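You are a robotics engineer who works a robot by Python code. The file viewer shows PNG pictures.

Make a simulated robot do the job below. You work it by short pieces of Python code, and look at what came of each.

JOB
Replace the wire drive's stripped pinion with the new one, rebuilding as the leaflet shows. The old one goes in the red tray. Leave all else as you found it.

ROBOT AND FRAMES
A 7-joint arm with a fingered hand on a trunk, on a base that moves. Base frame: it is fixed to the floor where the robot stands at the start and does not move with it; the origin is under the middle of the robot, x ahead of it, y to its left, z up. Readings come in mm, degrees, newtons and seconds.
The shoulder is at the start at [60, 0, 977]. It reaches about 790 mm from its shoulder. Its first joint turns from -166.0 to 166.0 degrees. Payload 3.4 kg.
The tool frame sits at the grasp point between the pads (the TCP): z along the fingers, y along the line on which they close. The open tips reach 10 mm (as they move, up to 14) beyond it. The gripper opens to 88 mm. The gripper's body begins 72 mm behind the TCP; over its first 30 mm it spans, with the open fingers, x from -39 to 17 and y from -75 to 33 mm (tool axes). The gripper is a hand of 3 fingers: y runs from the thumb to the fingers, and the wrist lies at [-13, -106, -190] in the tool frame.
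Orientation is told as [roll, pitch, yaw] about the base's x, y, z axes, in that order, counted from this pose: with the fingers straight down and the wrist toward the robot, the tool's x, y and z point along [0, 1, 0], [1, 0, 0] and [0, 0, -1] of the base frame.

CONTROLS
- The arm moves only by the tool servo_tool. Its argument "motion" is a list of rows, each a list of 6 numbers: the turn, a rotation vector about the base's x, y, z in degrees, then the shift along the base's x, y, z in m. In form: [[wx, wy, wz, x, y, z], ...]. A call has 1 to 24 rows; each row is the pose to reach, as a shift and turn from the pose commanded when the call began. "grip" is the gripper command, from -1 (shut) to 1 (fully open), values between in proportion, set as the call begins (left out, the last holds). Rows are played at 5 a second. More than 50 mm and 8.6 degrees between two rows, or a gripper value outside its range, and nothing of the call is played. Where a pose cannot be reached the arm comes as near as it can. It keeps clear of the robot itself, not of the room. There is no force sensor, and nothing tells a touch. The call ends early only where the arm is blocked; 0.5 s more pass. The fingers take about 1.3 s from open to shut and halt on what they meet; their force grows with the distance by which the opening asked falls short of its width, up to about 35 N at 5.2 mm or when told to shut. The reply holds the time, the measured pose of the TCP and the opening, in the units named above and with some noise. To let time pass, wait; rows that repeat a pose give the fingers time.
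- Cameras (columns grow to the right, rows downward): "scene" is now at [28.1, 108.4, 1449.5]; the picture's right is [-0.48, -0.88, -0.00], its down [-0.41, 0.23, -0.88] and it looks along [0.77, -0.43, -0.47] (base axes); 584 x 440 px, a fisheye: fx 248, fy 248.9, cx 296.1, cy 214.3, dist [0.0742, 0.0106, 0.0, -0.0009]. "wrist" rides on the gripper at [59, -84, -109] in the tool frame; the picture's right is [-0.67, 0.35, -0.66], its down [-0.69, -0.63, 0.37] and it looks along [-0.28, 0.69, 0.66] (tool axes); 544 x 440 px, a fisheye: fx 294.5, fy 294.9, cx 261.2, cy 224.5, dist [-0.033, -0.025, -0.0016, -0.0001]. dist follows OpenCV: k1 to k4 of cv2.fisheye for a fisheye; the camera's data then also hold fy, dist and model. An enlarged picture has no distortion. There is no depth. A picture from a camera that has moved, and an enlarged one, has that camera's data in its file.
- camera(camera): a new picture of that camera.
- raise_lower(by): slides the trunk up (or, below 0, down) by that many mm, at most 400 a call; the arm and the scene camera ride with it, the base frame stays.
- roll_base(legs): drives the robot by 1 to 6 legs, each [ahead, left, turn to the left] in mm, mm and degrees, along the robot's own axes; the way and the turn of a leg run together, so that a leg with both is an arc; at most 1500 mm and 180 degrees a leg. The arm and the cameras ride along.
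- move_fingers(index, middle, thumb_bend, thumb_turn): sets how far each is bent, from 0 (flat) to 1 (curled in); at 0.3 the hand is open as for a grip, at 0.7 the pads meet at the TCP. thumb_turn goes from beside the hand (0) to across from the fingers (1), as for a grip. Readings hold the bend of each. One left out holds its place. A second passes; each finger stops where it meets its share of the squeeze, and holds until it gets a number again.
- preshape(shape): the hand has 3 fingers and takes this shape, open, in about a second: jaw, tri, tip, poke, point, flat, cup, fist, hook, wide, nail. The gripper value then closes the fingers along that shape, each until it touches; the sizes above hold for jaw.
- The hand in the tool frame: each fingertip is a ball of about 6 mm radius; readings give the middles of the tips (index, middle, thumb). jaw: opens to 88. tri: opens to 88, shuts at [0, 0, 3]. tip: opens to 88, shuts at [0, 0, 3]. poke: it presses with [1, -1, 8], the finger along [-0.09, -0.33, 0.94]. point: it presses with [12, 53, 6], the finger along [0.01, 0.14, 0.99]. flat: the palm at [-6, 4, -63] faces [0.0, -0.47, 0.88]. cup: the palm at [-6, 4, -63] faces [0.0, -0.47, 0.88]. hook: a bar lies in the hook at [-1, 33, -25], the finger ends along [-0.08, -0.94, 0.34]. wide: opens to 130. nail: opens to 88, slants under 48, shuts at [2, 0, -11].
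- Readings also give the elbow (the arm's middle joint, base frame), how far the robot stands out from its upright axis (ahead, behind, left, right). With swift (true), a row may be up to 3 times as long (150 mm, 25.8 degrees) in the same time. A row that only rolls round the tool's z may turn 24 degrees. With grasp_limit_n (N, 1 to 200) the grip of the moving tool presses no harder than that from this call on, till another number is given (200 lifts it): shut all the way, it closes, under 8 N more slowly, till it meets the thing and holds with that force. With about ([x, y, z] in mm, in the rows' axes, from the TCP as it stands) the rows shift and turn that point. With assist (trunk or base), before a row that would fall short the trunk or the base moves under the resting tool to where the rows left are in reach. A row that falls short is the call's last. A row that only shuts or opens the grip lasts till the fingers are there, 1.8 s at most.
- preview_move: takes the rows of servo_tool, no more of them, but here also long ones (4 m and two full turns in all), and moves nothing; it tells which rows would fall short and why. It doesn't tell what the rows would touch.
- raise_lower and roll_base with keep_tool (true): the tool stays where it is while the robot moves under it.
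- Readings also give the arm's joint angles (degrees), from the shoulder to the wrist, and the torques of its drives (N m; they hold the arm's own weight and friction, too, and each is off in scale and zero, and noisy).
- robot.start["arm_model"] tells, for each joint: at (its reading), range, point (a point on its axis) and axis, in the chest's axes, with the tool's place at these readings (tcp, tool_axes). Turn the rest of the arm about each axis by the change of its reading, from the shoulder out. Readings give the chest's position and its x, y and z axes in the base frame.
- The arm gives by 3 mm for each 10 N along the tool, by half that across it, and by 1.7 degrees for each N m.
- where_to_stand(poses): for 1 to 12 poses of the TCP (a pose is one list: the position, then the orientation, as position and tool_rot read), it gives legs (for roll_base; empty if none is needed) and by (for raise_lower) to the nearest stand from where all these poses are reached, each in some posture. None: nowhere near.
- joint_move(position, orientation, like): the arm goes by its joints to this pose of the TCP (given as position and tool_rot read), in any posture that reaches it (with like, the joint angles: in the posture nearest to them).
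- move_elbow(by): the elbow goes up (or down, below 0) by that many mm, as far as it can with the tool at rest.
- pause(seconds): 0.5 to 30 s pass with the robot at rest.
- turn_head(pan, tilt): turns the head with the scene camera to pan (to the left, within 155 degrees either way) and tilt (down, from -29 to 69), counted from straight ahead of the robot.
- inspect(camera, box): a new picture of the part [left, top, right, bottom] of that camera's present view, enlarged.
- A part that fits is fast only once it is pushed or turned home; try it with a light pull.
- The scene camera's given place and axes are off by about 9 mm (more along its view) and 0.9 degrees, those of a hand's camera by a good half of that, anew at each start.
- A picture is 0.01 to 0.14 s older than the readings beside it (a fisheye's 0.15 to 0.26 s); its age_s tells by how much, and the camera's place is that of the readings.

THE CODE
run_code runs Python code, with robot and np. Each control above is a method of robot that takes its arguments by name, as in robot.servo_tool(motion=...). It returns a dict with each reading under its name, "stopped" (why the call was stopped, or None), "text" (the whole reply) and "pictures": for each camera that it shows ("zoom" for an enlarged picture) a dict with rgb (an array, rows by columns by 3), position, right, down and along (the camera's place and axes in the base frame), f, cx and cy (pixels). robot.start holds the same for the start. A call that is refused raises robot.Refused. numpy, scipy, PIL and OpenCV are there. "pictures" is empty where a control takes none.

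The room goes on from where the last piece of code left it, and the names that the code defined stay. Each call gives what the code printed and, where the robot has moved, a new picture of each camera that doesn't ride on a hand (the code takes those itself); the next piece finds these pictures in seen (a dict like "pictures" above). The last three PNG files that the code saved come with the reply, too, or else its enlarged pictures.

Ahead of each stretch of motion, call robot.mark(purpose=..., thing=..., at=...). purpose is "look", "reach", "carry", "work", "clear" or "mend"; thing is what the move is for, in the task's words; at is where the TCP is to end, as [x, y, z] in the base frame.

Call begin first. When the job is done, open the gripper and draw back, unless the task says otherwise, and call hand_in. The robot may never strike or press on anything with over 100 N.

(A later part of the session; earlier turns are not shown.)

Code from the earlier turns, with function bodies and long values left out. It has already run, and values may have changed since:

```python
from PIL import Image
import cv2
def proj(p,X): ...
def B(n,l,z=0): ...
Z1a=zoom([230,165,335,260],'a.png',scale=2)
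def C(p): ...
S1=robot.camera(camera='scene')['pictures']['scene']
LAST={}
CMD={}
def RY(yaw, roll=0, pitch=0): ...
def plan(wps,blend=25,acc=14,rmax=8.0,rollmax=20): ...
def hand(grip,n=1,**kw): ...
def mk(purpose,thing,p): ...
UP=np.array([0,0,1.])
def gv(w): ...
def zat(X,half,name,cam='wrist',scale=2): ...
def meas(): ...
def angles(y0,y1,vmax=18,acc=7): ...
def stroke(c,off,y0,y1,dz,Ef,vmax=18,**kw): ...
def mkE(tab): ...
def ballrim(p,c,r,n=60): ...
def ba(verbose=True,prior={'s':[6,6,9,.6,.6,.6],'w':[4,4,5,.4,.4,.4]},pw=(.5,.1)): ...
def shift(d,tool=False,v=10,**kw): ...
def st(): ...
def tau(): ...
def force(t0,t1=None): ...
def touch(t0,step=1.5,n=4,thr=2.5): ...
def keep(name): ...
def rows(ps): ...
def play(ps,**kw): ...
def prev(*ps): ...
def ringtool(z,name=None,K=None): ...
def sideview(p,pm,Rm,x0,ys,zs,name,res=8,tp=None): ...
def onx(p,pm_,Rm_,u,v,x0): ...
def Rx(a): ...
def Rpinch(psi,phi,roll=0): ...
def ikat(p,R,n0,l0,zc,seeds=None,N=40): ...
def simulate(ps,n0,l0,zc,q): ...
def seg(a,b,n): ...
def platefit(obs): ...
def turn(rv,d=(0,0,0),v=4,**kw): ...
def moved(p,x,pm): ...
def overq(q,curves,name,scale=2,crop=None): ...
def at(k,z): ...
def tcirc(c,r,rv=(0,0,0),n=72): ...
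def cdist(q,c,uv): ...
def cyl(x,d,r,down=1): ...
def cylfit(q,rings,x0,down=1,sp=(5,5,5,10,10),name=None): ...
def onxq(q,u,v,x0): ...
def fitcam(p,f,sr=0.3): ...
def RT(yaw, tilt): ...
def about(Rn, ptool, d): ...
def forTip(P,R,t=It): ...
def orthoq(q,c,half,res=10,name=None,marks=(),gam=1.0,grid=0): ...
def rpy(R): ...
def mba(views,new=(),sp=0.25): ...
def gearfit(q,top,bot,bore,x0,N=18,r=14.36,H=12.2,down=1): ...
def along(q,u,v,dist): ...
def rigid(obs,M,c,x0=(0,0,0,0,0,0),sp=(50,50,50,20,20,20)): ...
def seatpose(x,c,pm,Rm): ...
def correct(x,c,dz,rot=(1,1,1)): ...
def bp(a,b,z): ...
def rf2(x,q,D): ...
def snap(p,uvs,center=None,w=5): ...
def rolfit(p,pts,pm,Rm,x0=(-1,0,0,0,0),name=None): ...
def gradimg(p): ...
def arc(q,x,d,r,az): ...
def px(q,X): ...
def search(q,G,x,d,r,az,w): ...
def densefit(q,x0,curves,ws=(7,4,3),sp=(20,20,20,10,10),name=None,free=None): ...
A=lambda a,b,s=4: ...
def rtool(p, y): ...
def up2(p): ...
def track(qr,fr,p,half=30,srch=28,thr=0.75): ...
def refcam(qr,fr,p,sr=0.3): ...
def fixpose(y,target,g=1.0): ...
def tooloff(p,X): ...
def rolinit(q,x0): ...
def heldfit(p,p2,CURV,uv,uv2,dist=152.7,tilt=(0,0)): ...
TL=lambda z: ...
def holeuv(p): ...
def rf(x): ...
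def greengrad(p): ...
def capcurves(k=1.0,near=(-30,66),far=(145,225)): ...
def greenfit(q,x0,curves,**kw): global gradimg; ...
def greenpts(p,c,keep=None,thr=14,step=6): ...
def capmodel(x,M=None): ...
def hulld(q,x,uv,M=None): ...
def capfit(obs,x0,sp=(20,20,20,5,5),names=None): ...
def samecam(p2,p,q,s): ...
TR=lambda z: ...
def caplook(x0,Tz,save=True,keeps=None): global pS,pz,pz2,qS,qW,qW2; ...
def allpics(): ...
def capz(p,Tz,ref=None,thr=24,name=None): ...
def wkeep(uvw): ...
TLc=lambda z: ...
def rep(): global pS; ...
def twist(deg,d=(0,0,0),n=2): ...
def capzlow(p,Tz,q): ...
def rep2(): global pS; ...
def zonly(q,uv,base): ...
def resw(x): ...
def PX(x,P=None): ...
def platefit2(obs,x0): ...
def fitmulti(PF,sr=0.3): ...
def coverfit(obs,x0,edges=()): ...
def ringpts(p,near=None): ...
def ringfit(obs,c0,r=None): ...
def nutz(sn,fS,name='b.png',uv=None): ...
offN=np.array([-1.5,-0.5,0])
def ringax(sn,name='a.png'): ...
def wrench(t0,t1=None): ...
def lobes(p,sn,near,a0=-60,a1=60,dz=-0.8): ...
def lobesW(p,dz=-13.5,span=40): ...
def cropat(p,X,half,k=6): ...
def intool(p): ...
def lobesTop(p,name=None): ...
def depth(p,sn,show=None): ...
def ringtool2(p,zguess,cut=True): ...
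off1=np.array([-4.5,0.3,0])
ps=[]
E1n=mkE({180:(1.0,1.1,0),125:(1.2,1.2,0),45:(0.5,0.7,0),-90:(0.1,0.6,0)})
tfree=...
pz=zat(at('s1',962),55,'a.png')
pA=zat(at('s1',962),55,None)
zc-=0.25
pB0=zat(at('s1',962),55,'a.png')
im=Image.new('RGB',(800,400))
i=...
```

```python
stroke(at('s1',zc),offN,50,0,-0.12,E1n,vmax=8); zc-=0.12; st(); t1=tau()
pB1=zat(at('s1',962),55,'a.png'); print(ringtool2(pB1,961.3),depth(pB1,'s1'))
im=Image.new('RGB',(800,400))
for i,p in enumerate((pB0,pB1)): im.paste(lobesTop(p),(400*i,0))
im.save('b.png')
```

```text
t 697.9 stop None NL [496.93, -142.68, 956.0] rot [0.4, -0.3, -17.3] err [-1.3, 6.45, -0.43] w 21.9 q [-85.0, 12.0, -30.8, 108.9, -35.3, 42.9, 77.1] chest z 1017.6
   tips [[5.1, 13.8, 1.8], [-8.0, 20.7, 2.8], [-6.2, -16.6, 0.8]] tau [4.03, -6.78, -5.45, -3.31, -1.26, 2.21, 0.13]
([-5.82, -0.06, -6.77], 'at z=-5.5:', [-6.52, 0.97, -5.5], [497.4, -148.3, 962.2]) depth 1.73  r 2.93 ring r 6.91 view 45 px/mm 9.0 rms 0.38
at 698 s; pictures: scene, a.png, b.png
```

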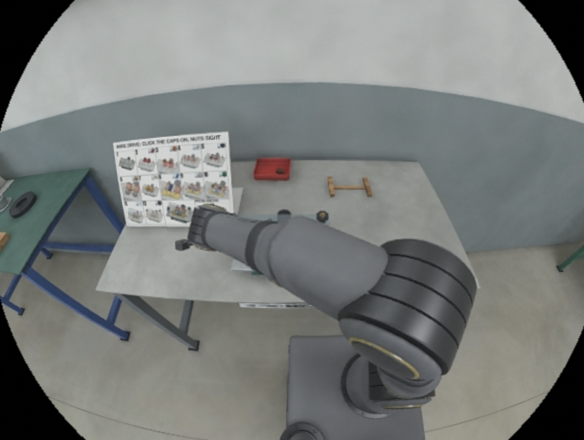

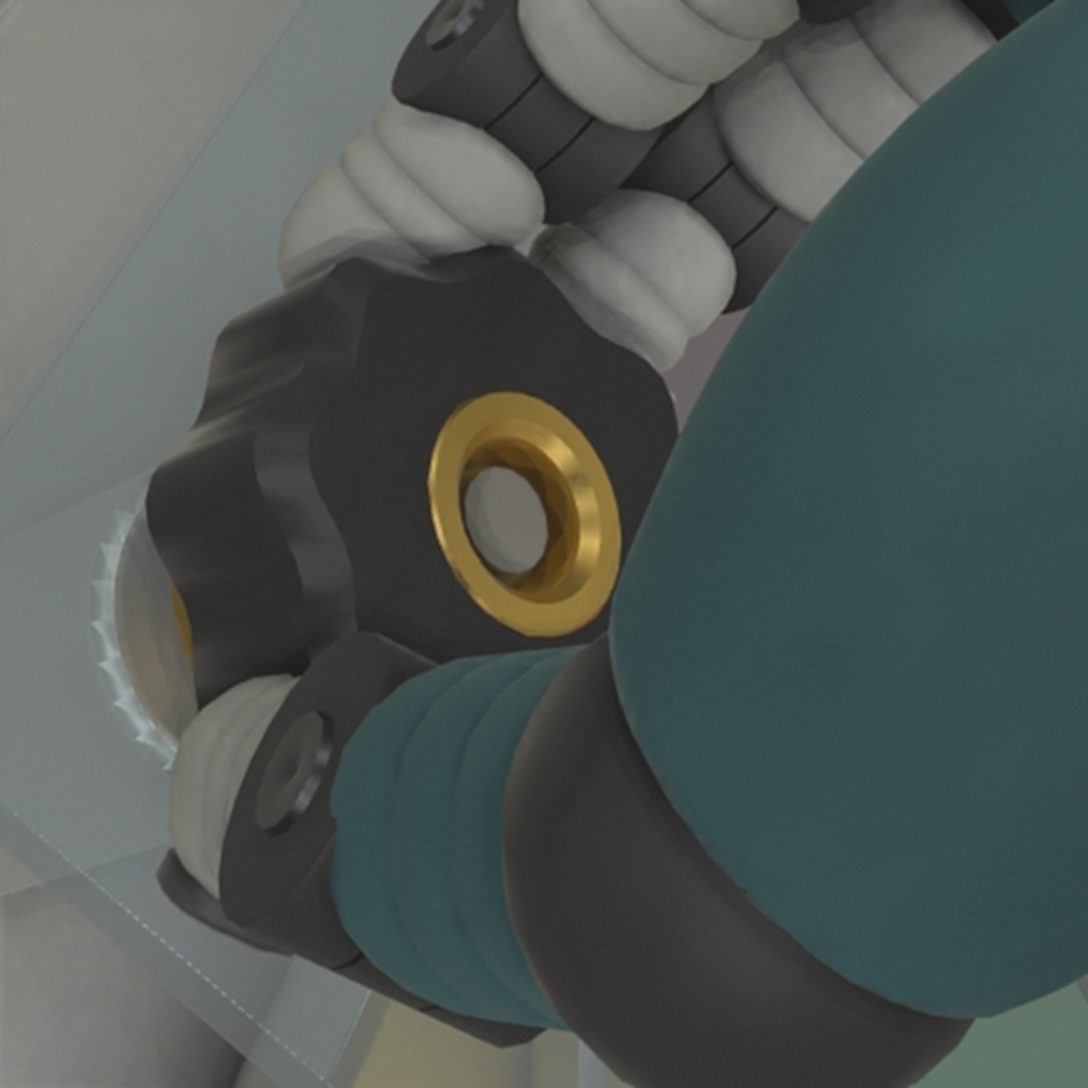

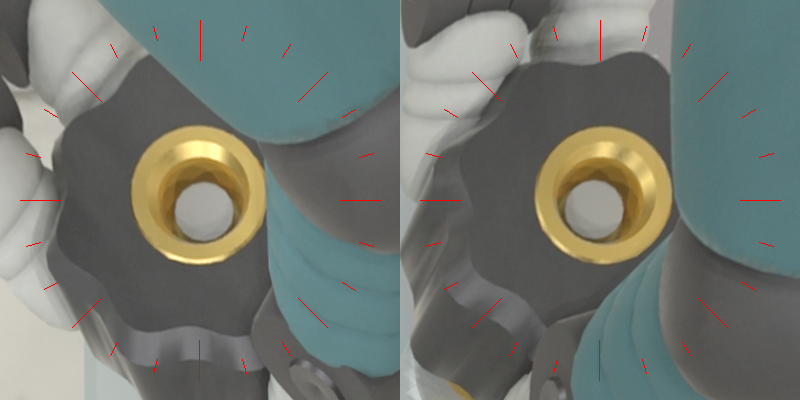

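```python
mk('clear','left nut',CMD['p']+UP*50)
hand(gv(48),n=2); print('wrench was',wrench(tau(),t1)); st()
pC_=zat(at('s1',962),55,'a.png'); print(ringtool2(pC_,961.3),depth(pC_,'s1'))
im=Image.new('RGB',(800,400))
for i,p in enumerate((pB1,pC_)): im.paste(lobesTop(p),(400*i,0))
im.save('b.png')
```

```text
wrench was ([-1.7, 10.8, -4.2], 0.421)
t 699.4 stop None NL [498.12, -148.82, 955.4] rot [-0.1, -0.1, -18.2] err [-0.11, 0.31, -1.03] w 48.0 q [-84.9, 12.1, -31.0, 108.6, -35.0, 43.9, 77.1] chest z 1018.0
   tips [[5.5, 30.6, 2.6], [-8.4, 30.2, 2.7], [0.5, -31.0, 3.0]] tau [0.44, -5.93, -0.72, -4.89, -0.25, -0.11, 0.05]
([-0.61, -1.32, -6.14], 'at z=-5.5:', [-0.93, -0.81, -5.5], [497.8, -150.6, 962.2]) depth 1.86  r 2.93 ring r 6.91 view 43 px/mm 9.2 rms 0.43
at 699 s; pictures: scene, a.png, b.png
```

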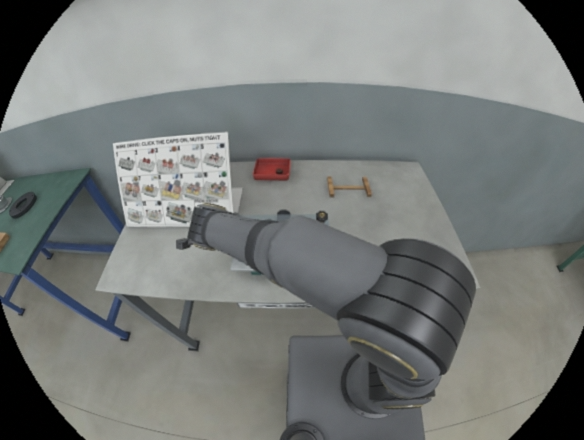

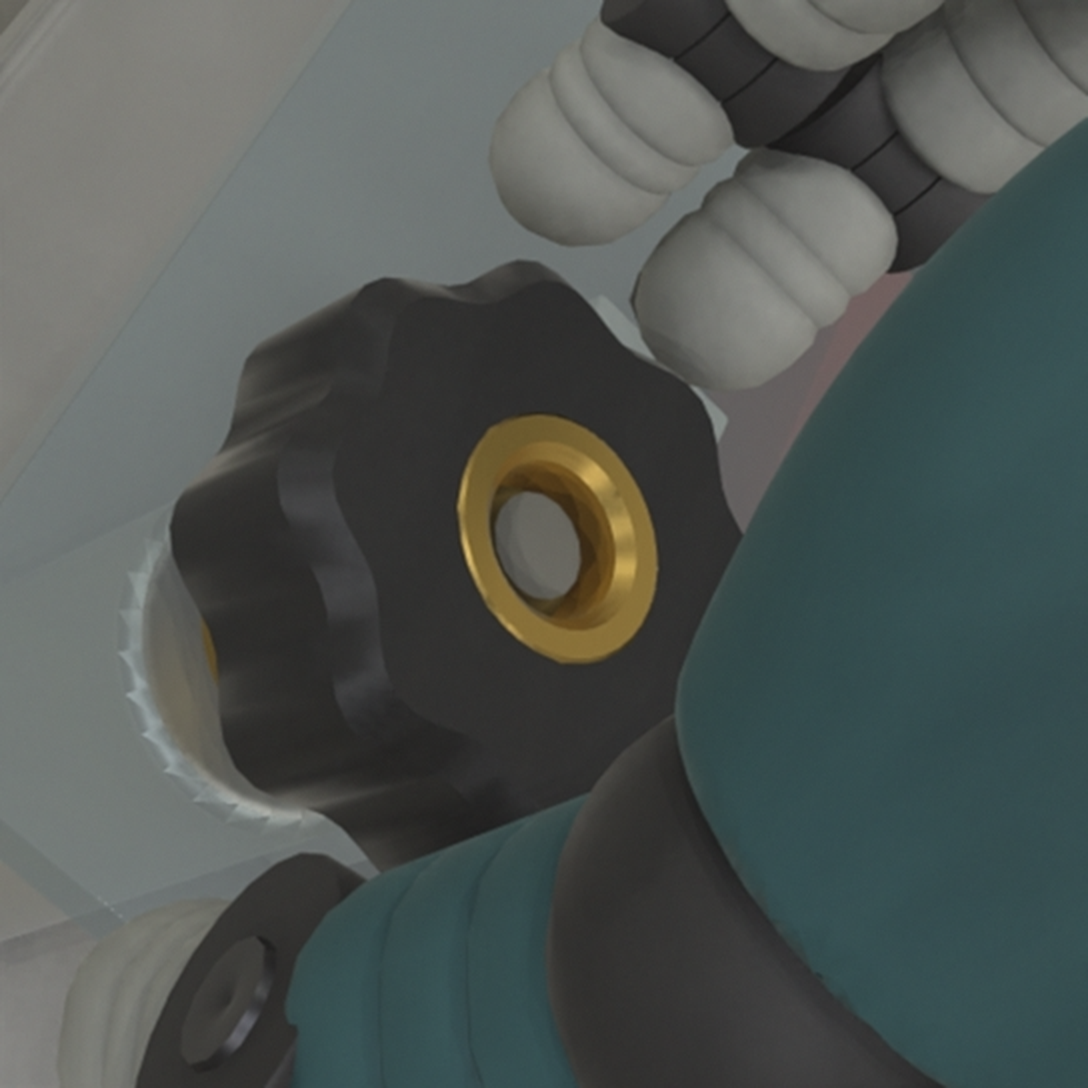

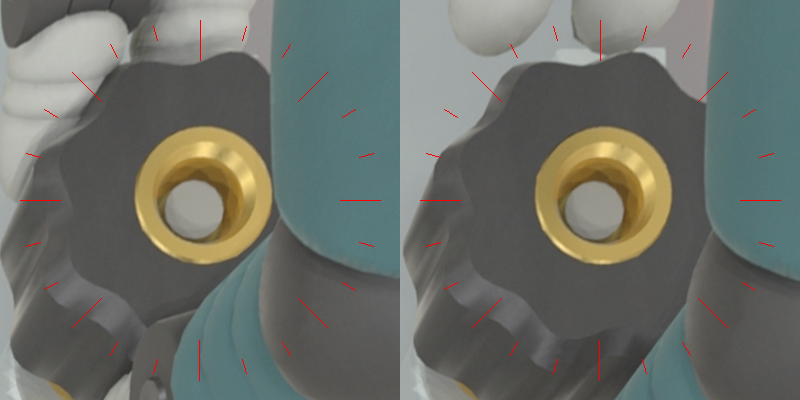

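```python
p=CMD['p'].copy(); END=B(540,-540,1070)
W=[(p+UP*60,CMD['R'],22),(END,RY(40),45)]
ps=plan(W,35,12); prev(*ps[:24])
mk('clear','wire drive',END)
play(ps[:3]); play(ps[3:],grip=1); st()
pF1=zat(B(540,-258,925),60,'a.png',cam='scene')
pF2=zat(B(640,-200,850),150,'b.png',cam='scene')
pF3=zat(B(540,-258,925),70,'c.png')
```

```text
every row is in reach
t 704.0 stop None NL [540.46, -539.91, 1069.5] rot [-0.2, 0.0, 21.5] err [0.46, 0.09, -0.5] w 81.9 q [-81.1, -60.5, -61.9, 106.0, -39.7, 70.2, -21.1] chest z 1015.6
   tips [[4.3, 47.1, 2.9], [-9.3, 51.1, 3.1], [0.9, -51.7, 1.8]] tau [-0.02, 6.95, 4.97, -2.92, 0.23, -0.48, 0.12]
at 707 s; pictures: scene, a.png, b.png, c.png
```

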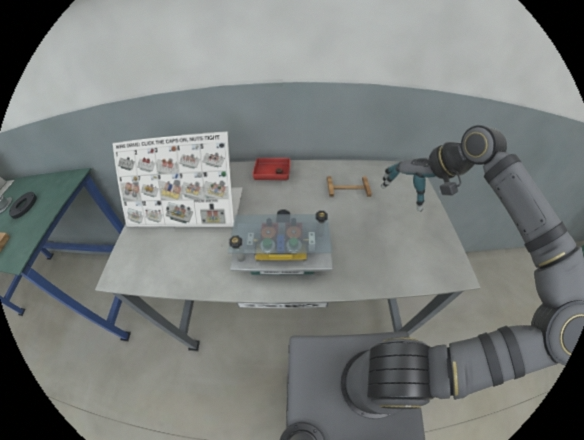

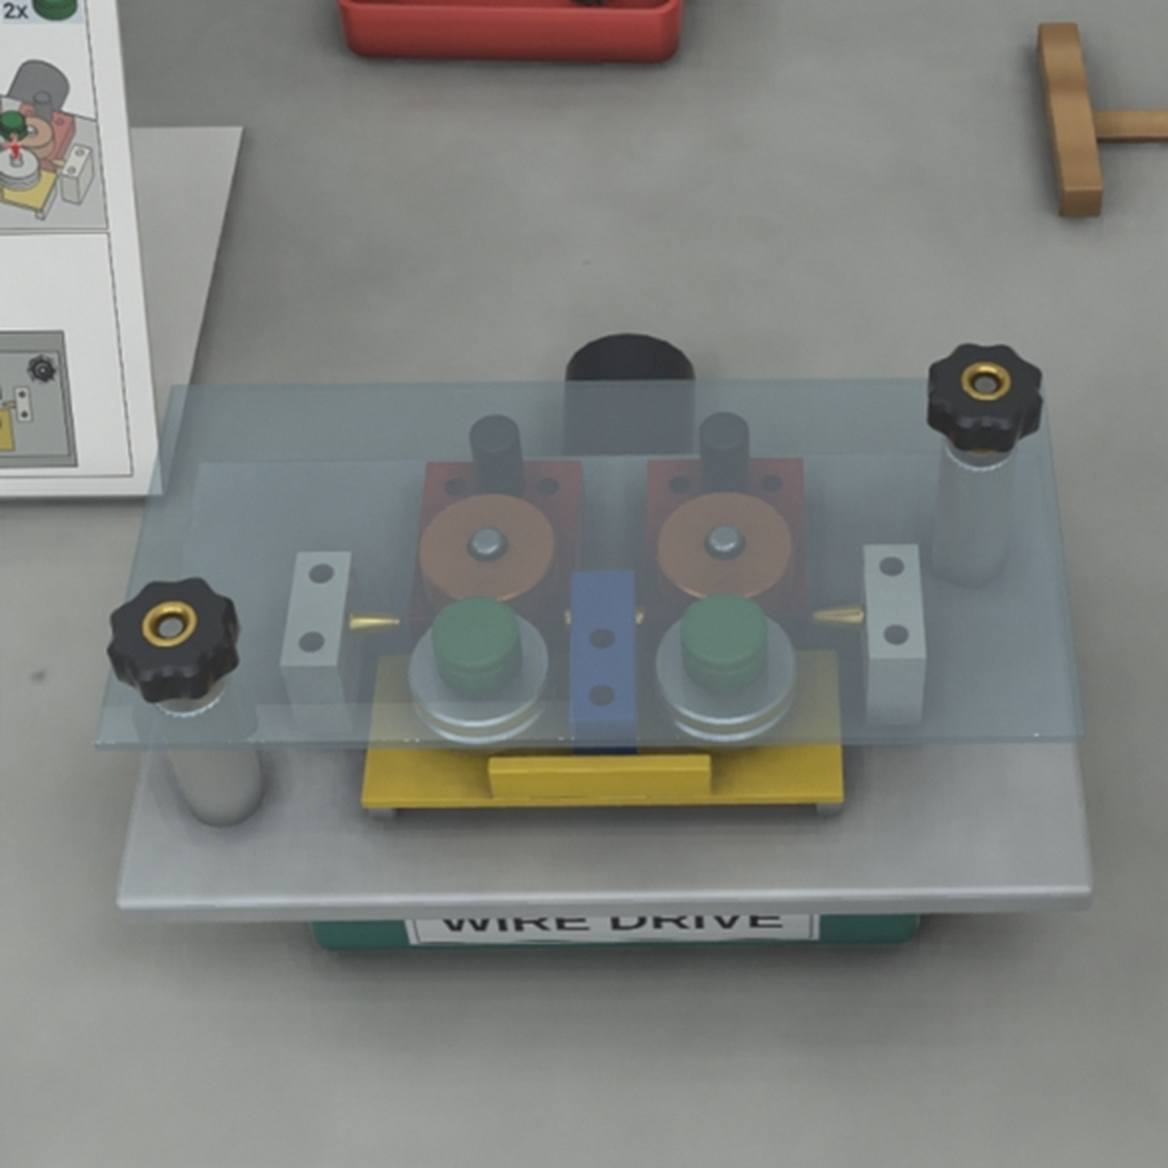

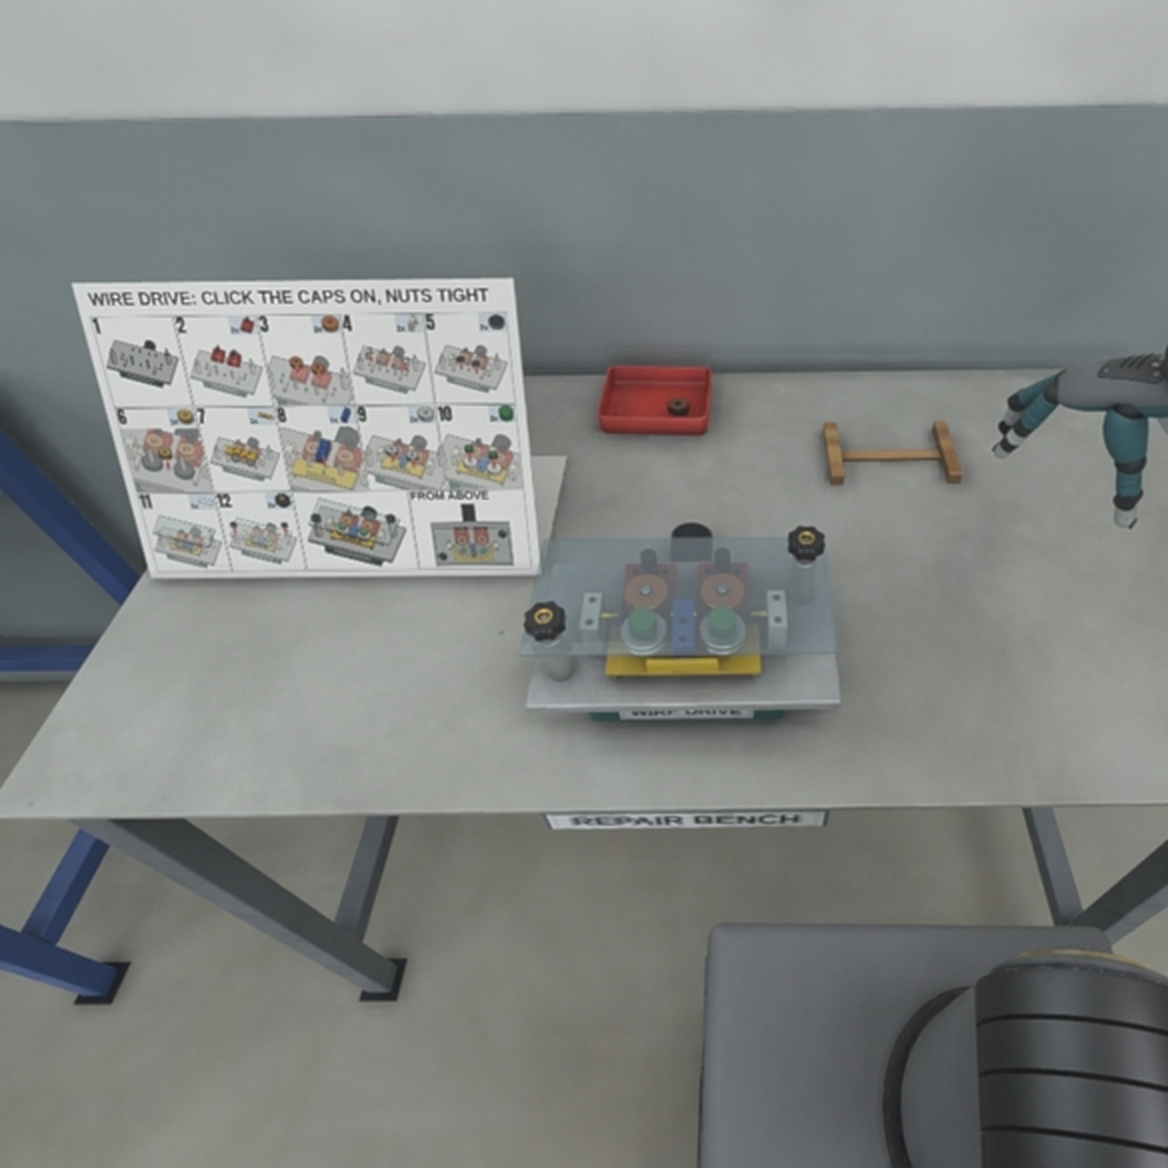

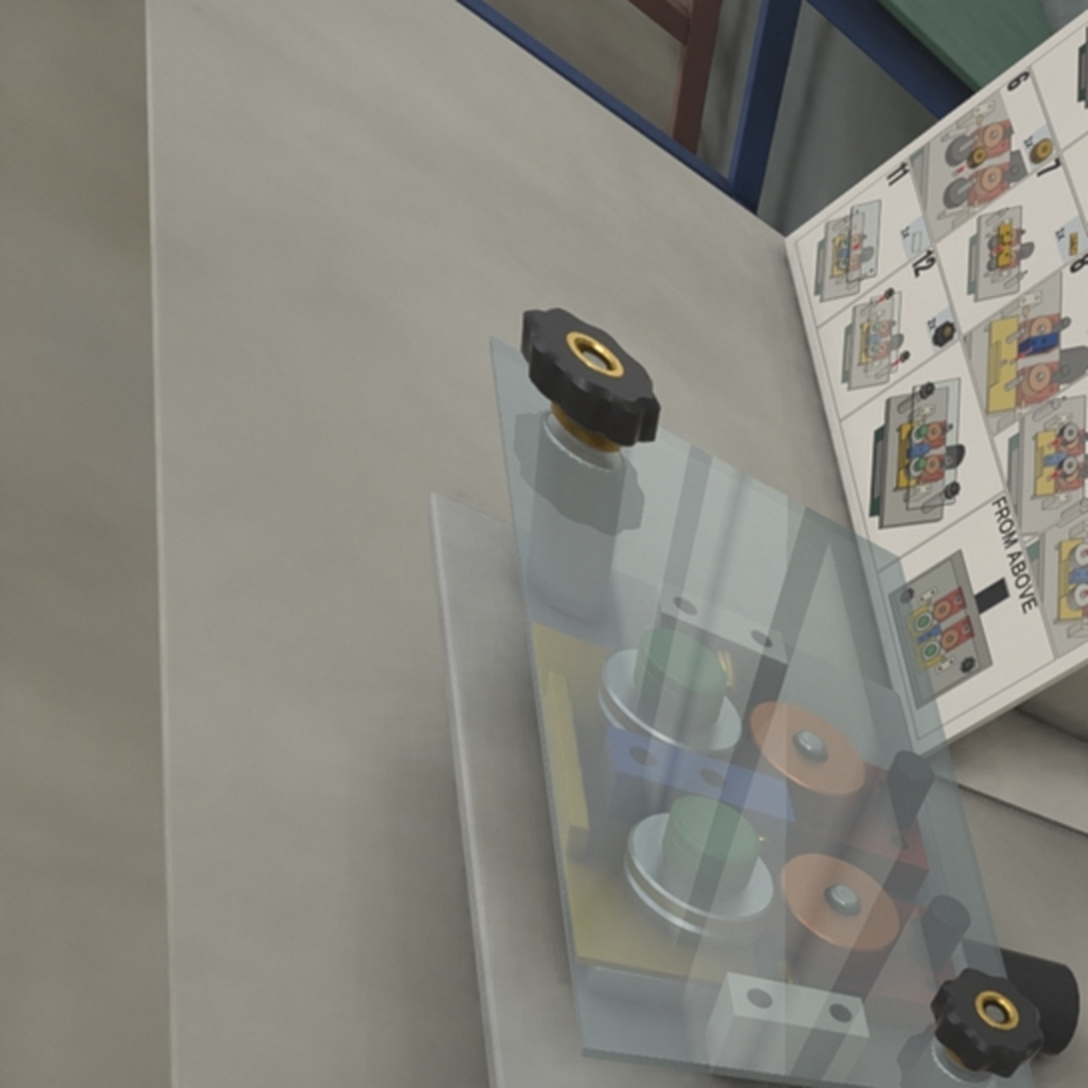

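```python
pN_=robot.camera(camera='scene')['pictures']['scene']
def topview(p,c,half,s,z):
    q=C(p); n_=int(2*half/s); g=np.arange(n_)*s-half; a,b=np.meshgrid(g,g,indexing='ij')
    G=B(c[0],c[1],z)+(-a.ravel())[:,None]*B(1,0,0)+(-b.ravel())[:,None]*B(0,1,0); uv=proj(q,G).reshape(n_,n_,2).astype(np.float32)
    return Image.fromarray(cv2.remap(p['rgb'],uv[...,0],uv[...,1],cv2.INTER_CUBIC))
im=Image.new('RGB',(1600,800)); im.paste(topview(S1,(750,-250),600,1.5,818.3),(0,0)); im.paste(topview(pN_,(750,-250),600,1.5,818.3),(800,0)); im.save('a.png')
im=Image.new('RGB',(1500,750)); im.paste(topview(Z1a,(540,-258),150,0.4,925),(0,0)); im.paste(topview(pF1,(540,-258),150,0.4,925),(750,0)); im.save('b.png')
pT_=zat(B(880,-215,825),22,'c.png',cam='scene')
```

```text
at 711 s; pictures: a.png, b.png, c.png
```

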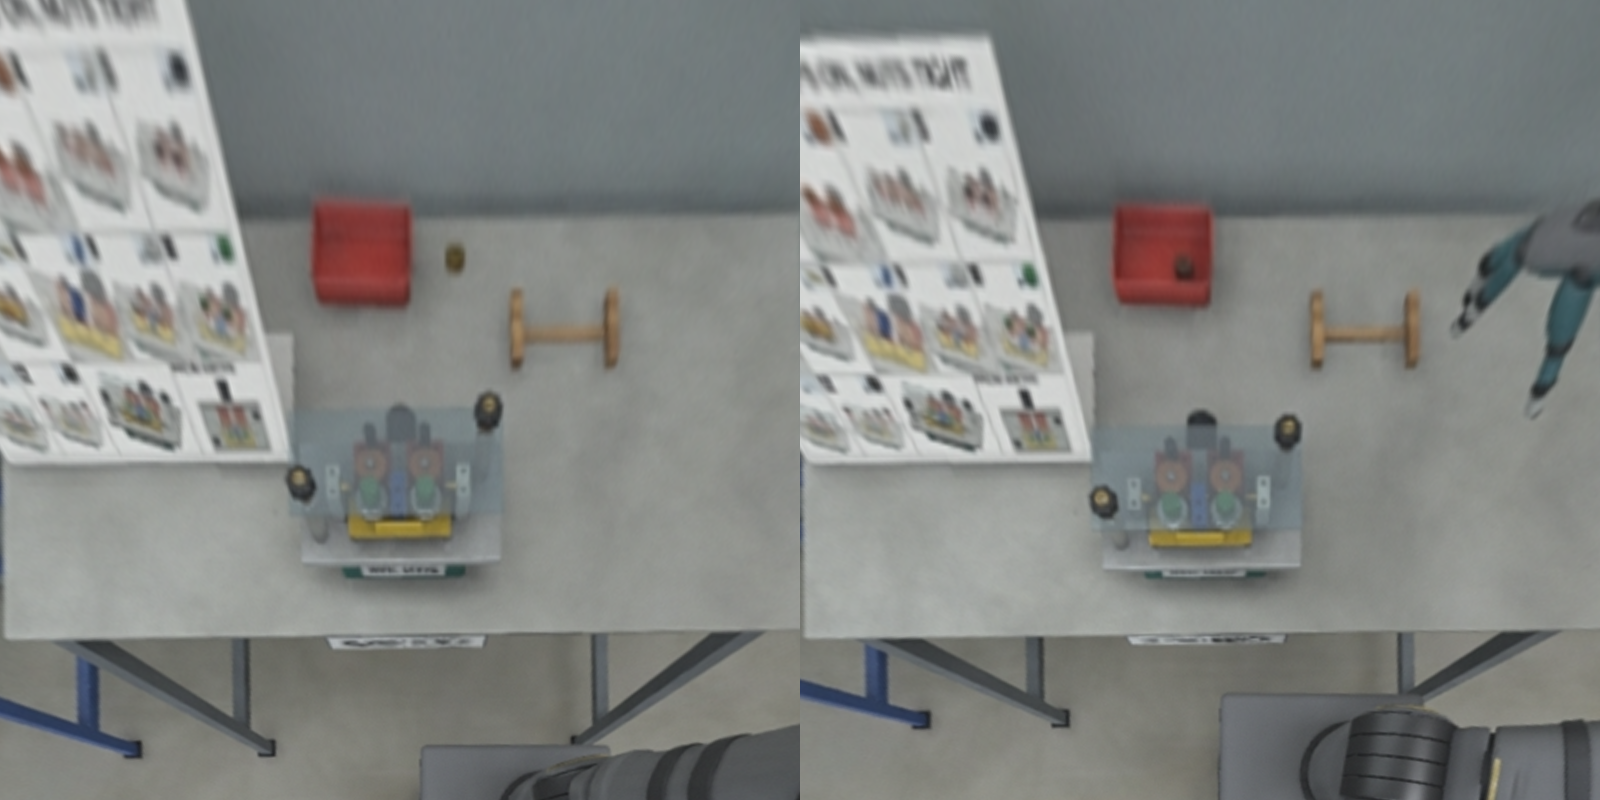

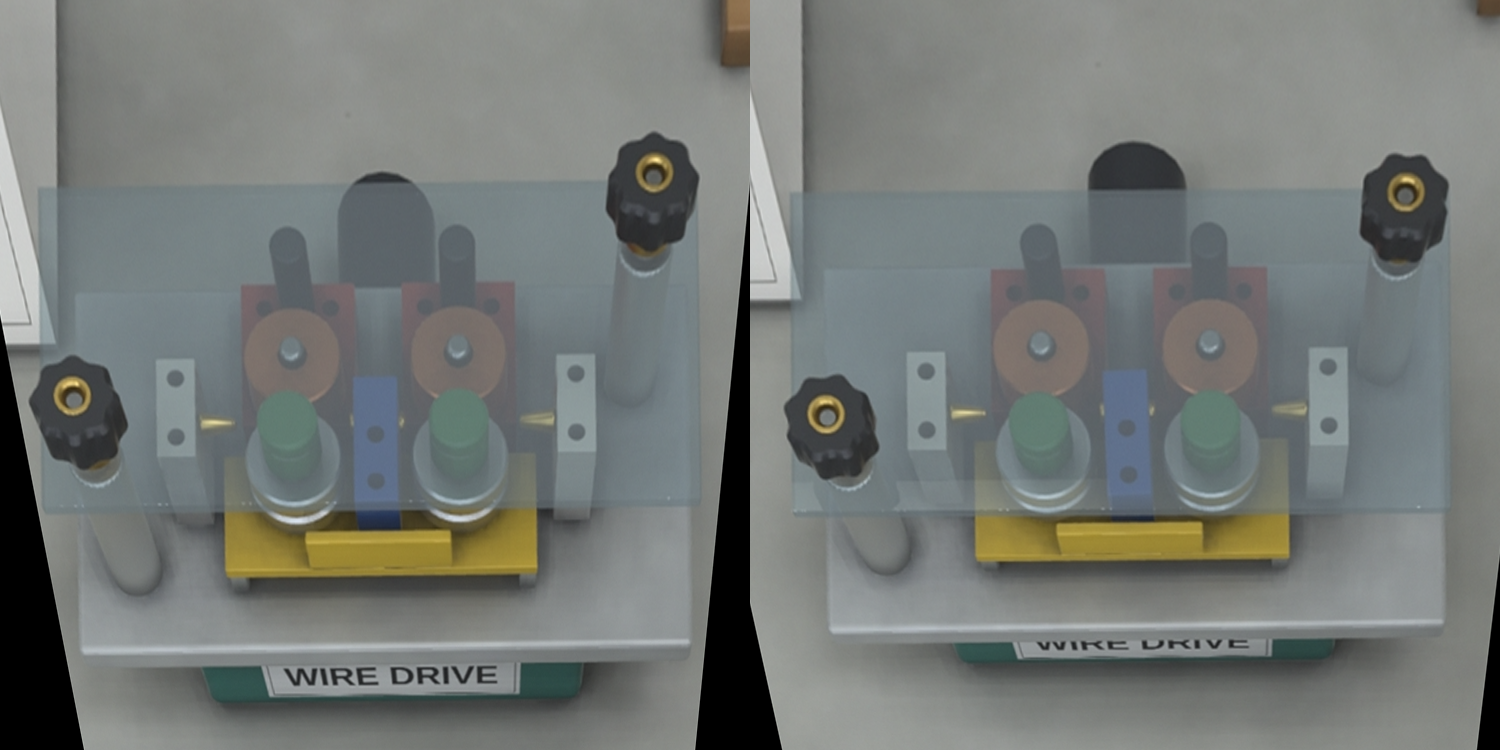

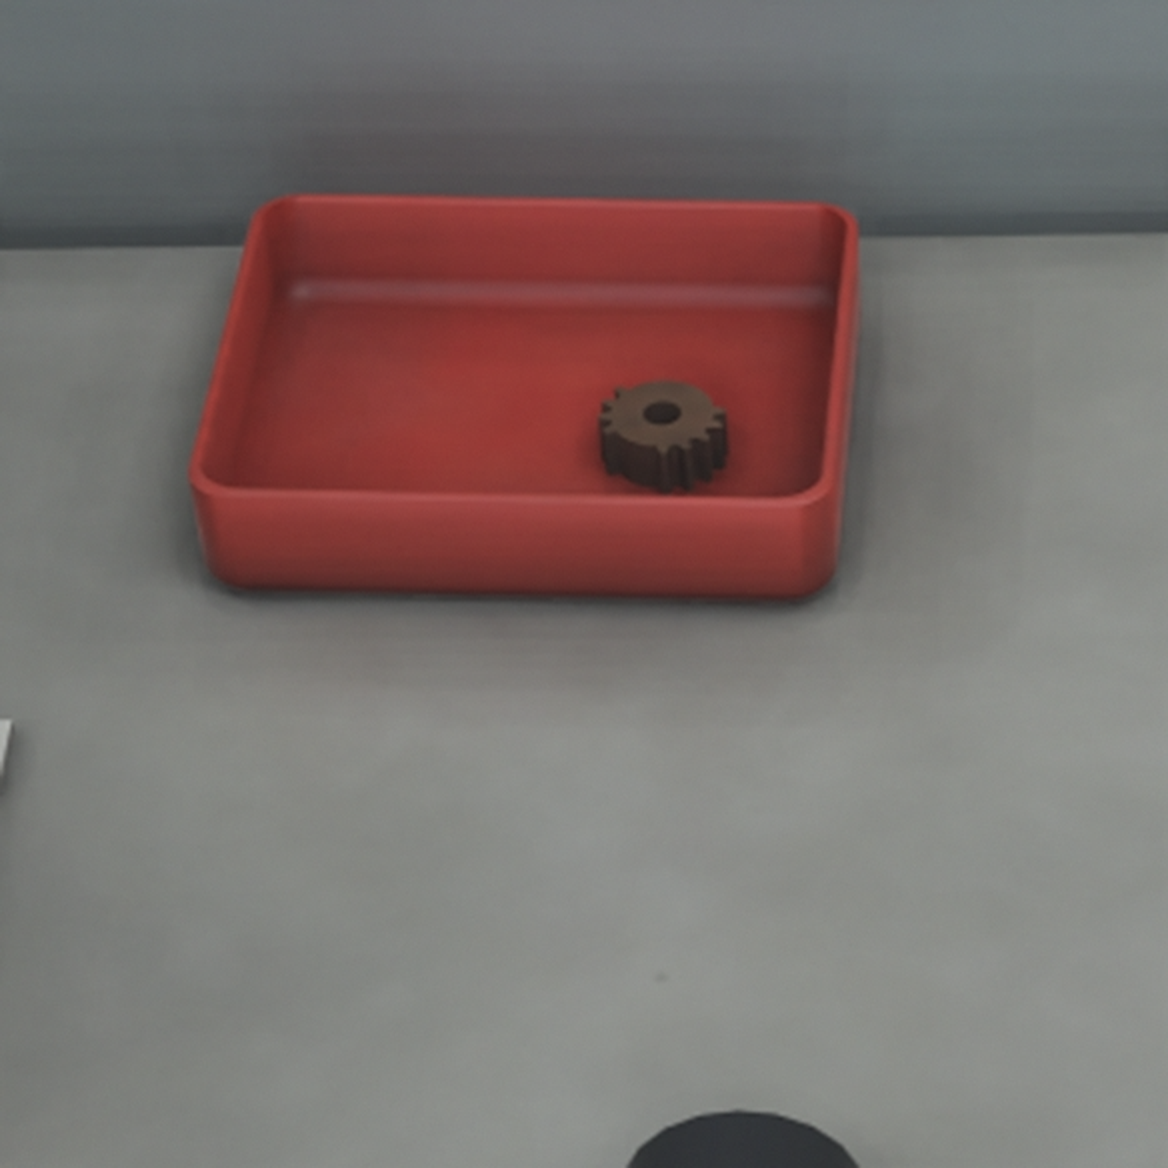

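Request:
hand_in()

```text
Handed in.
```

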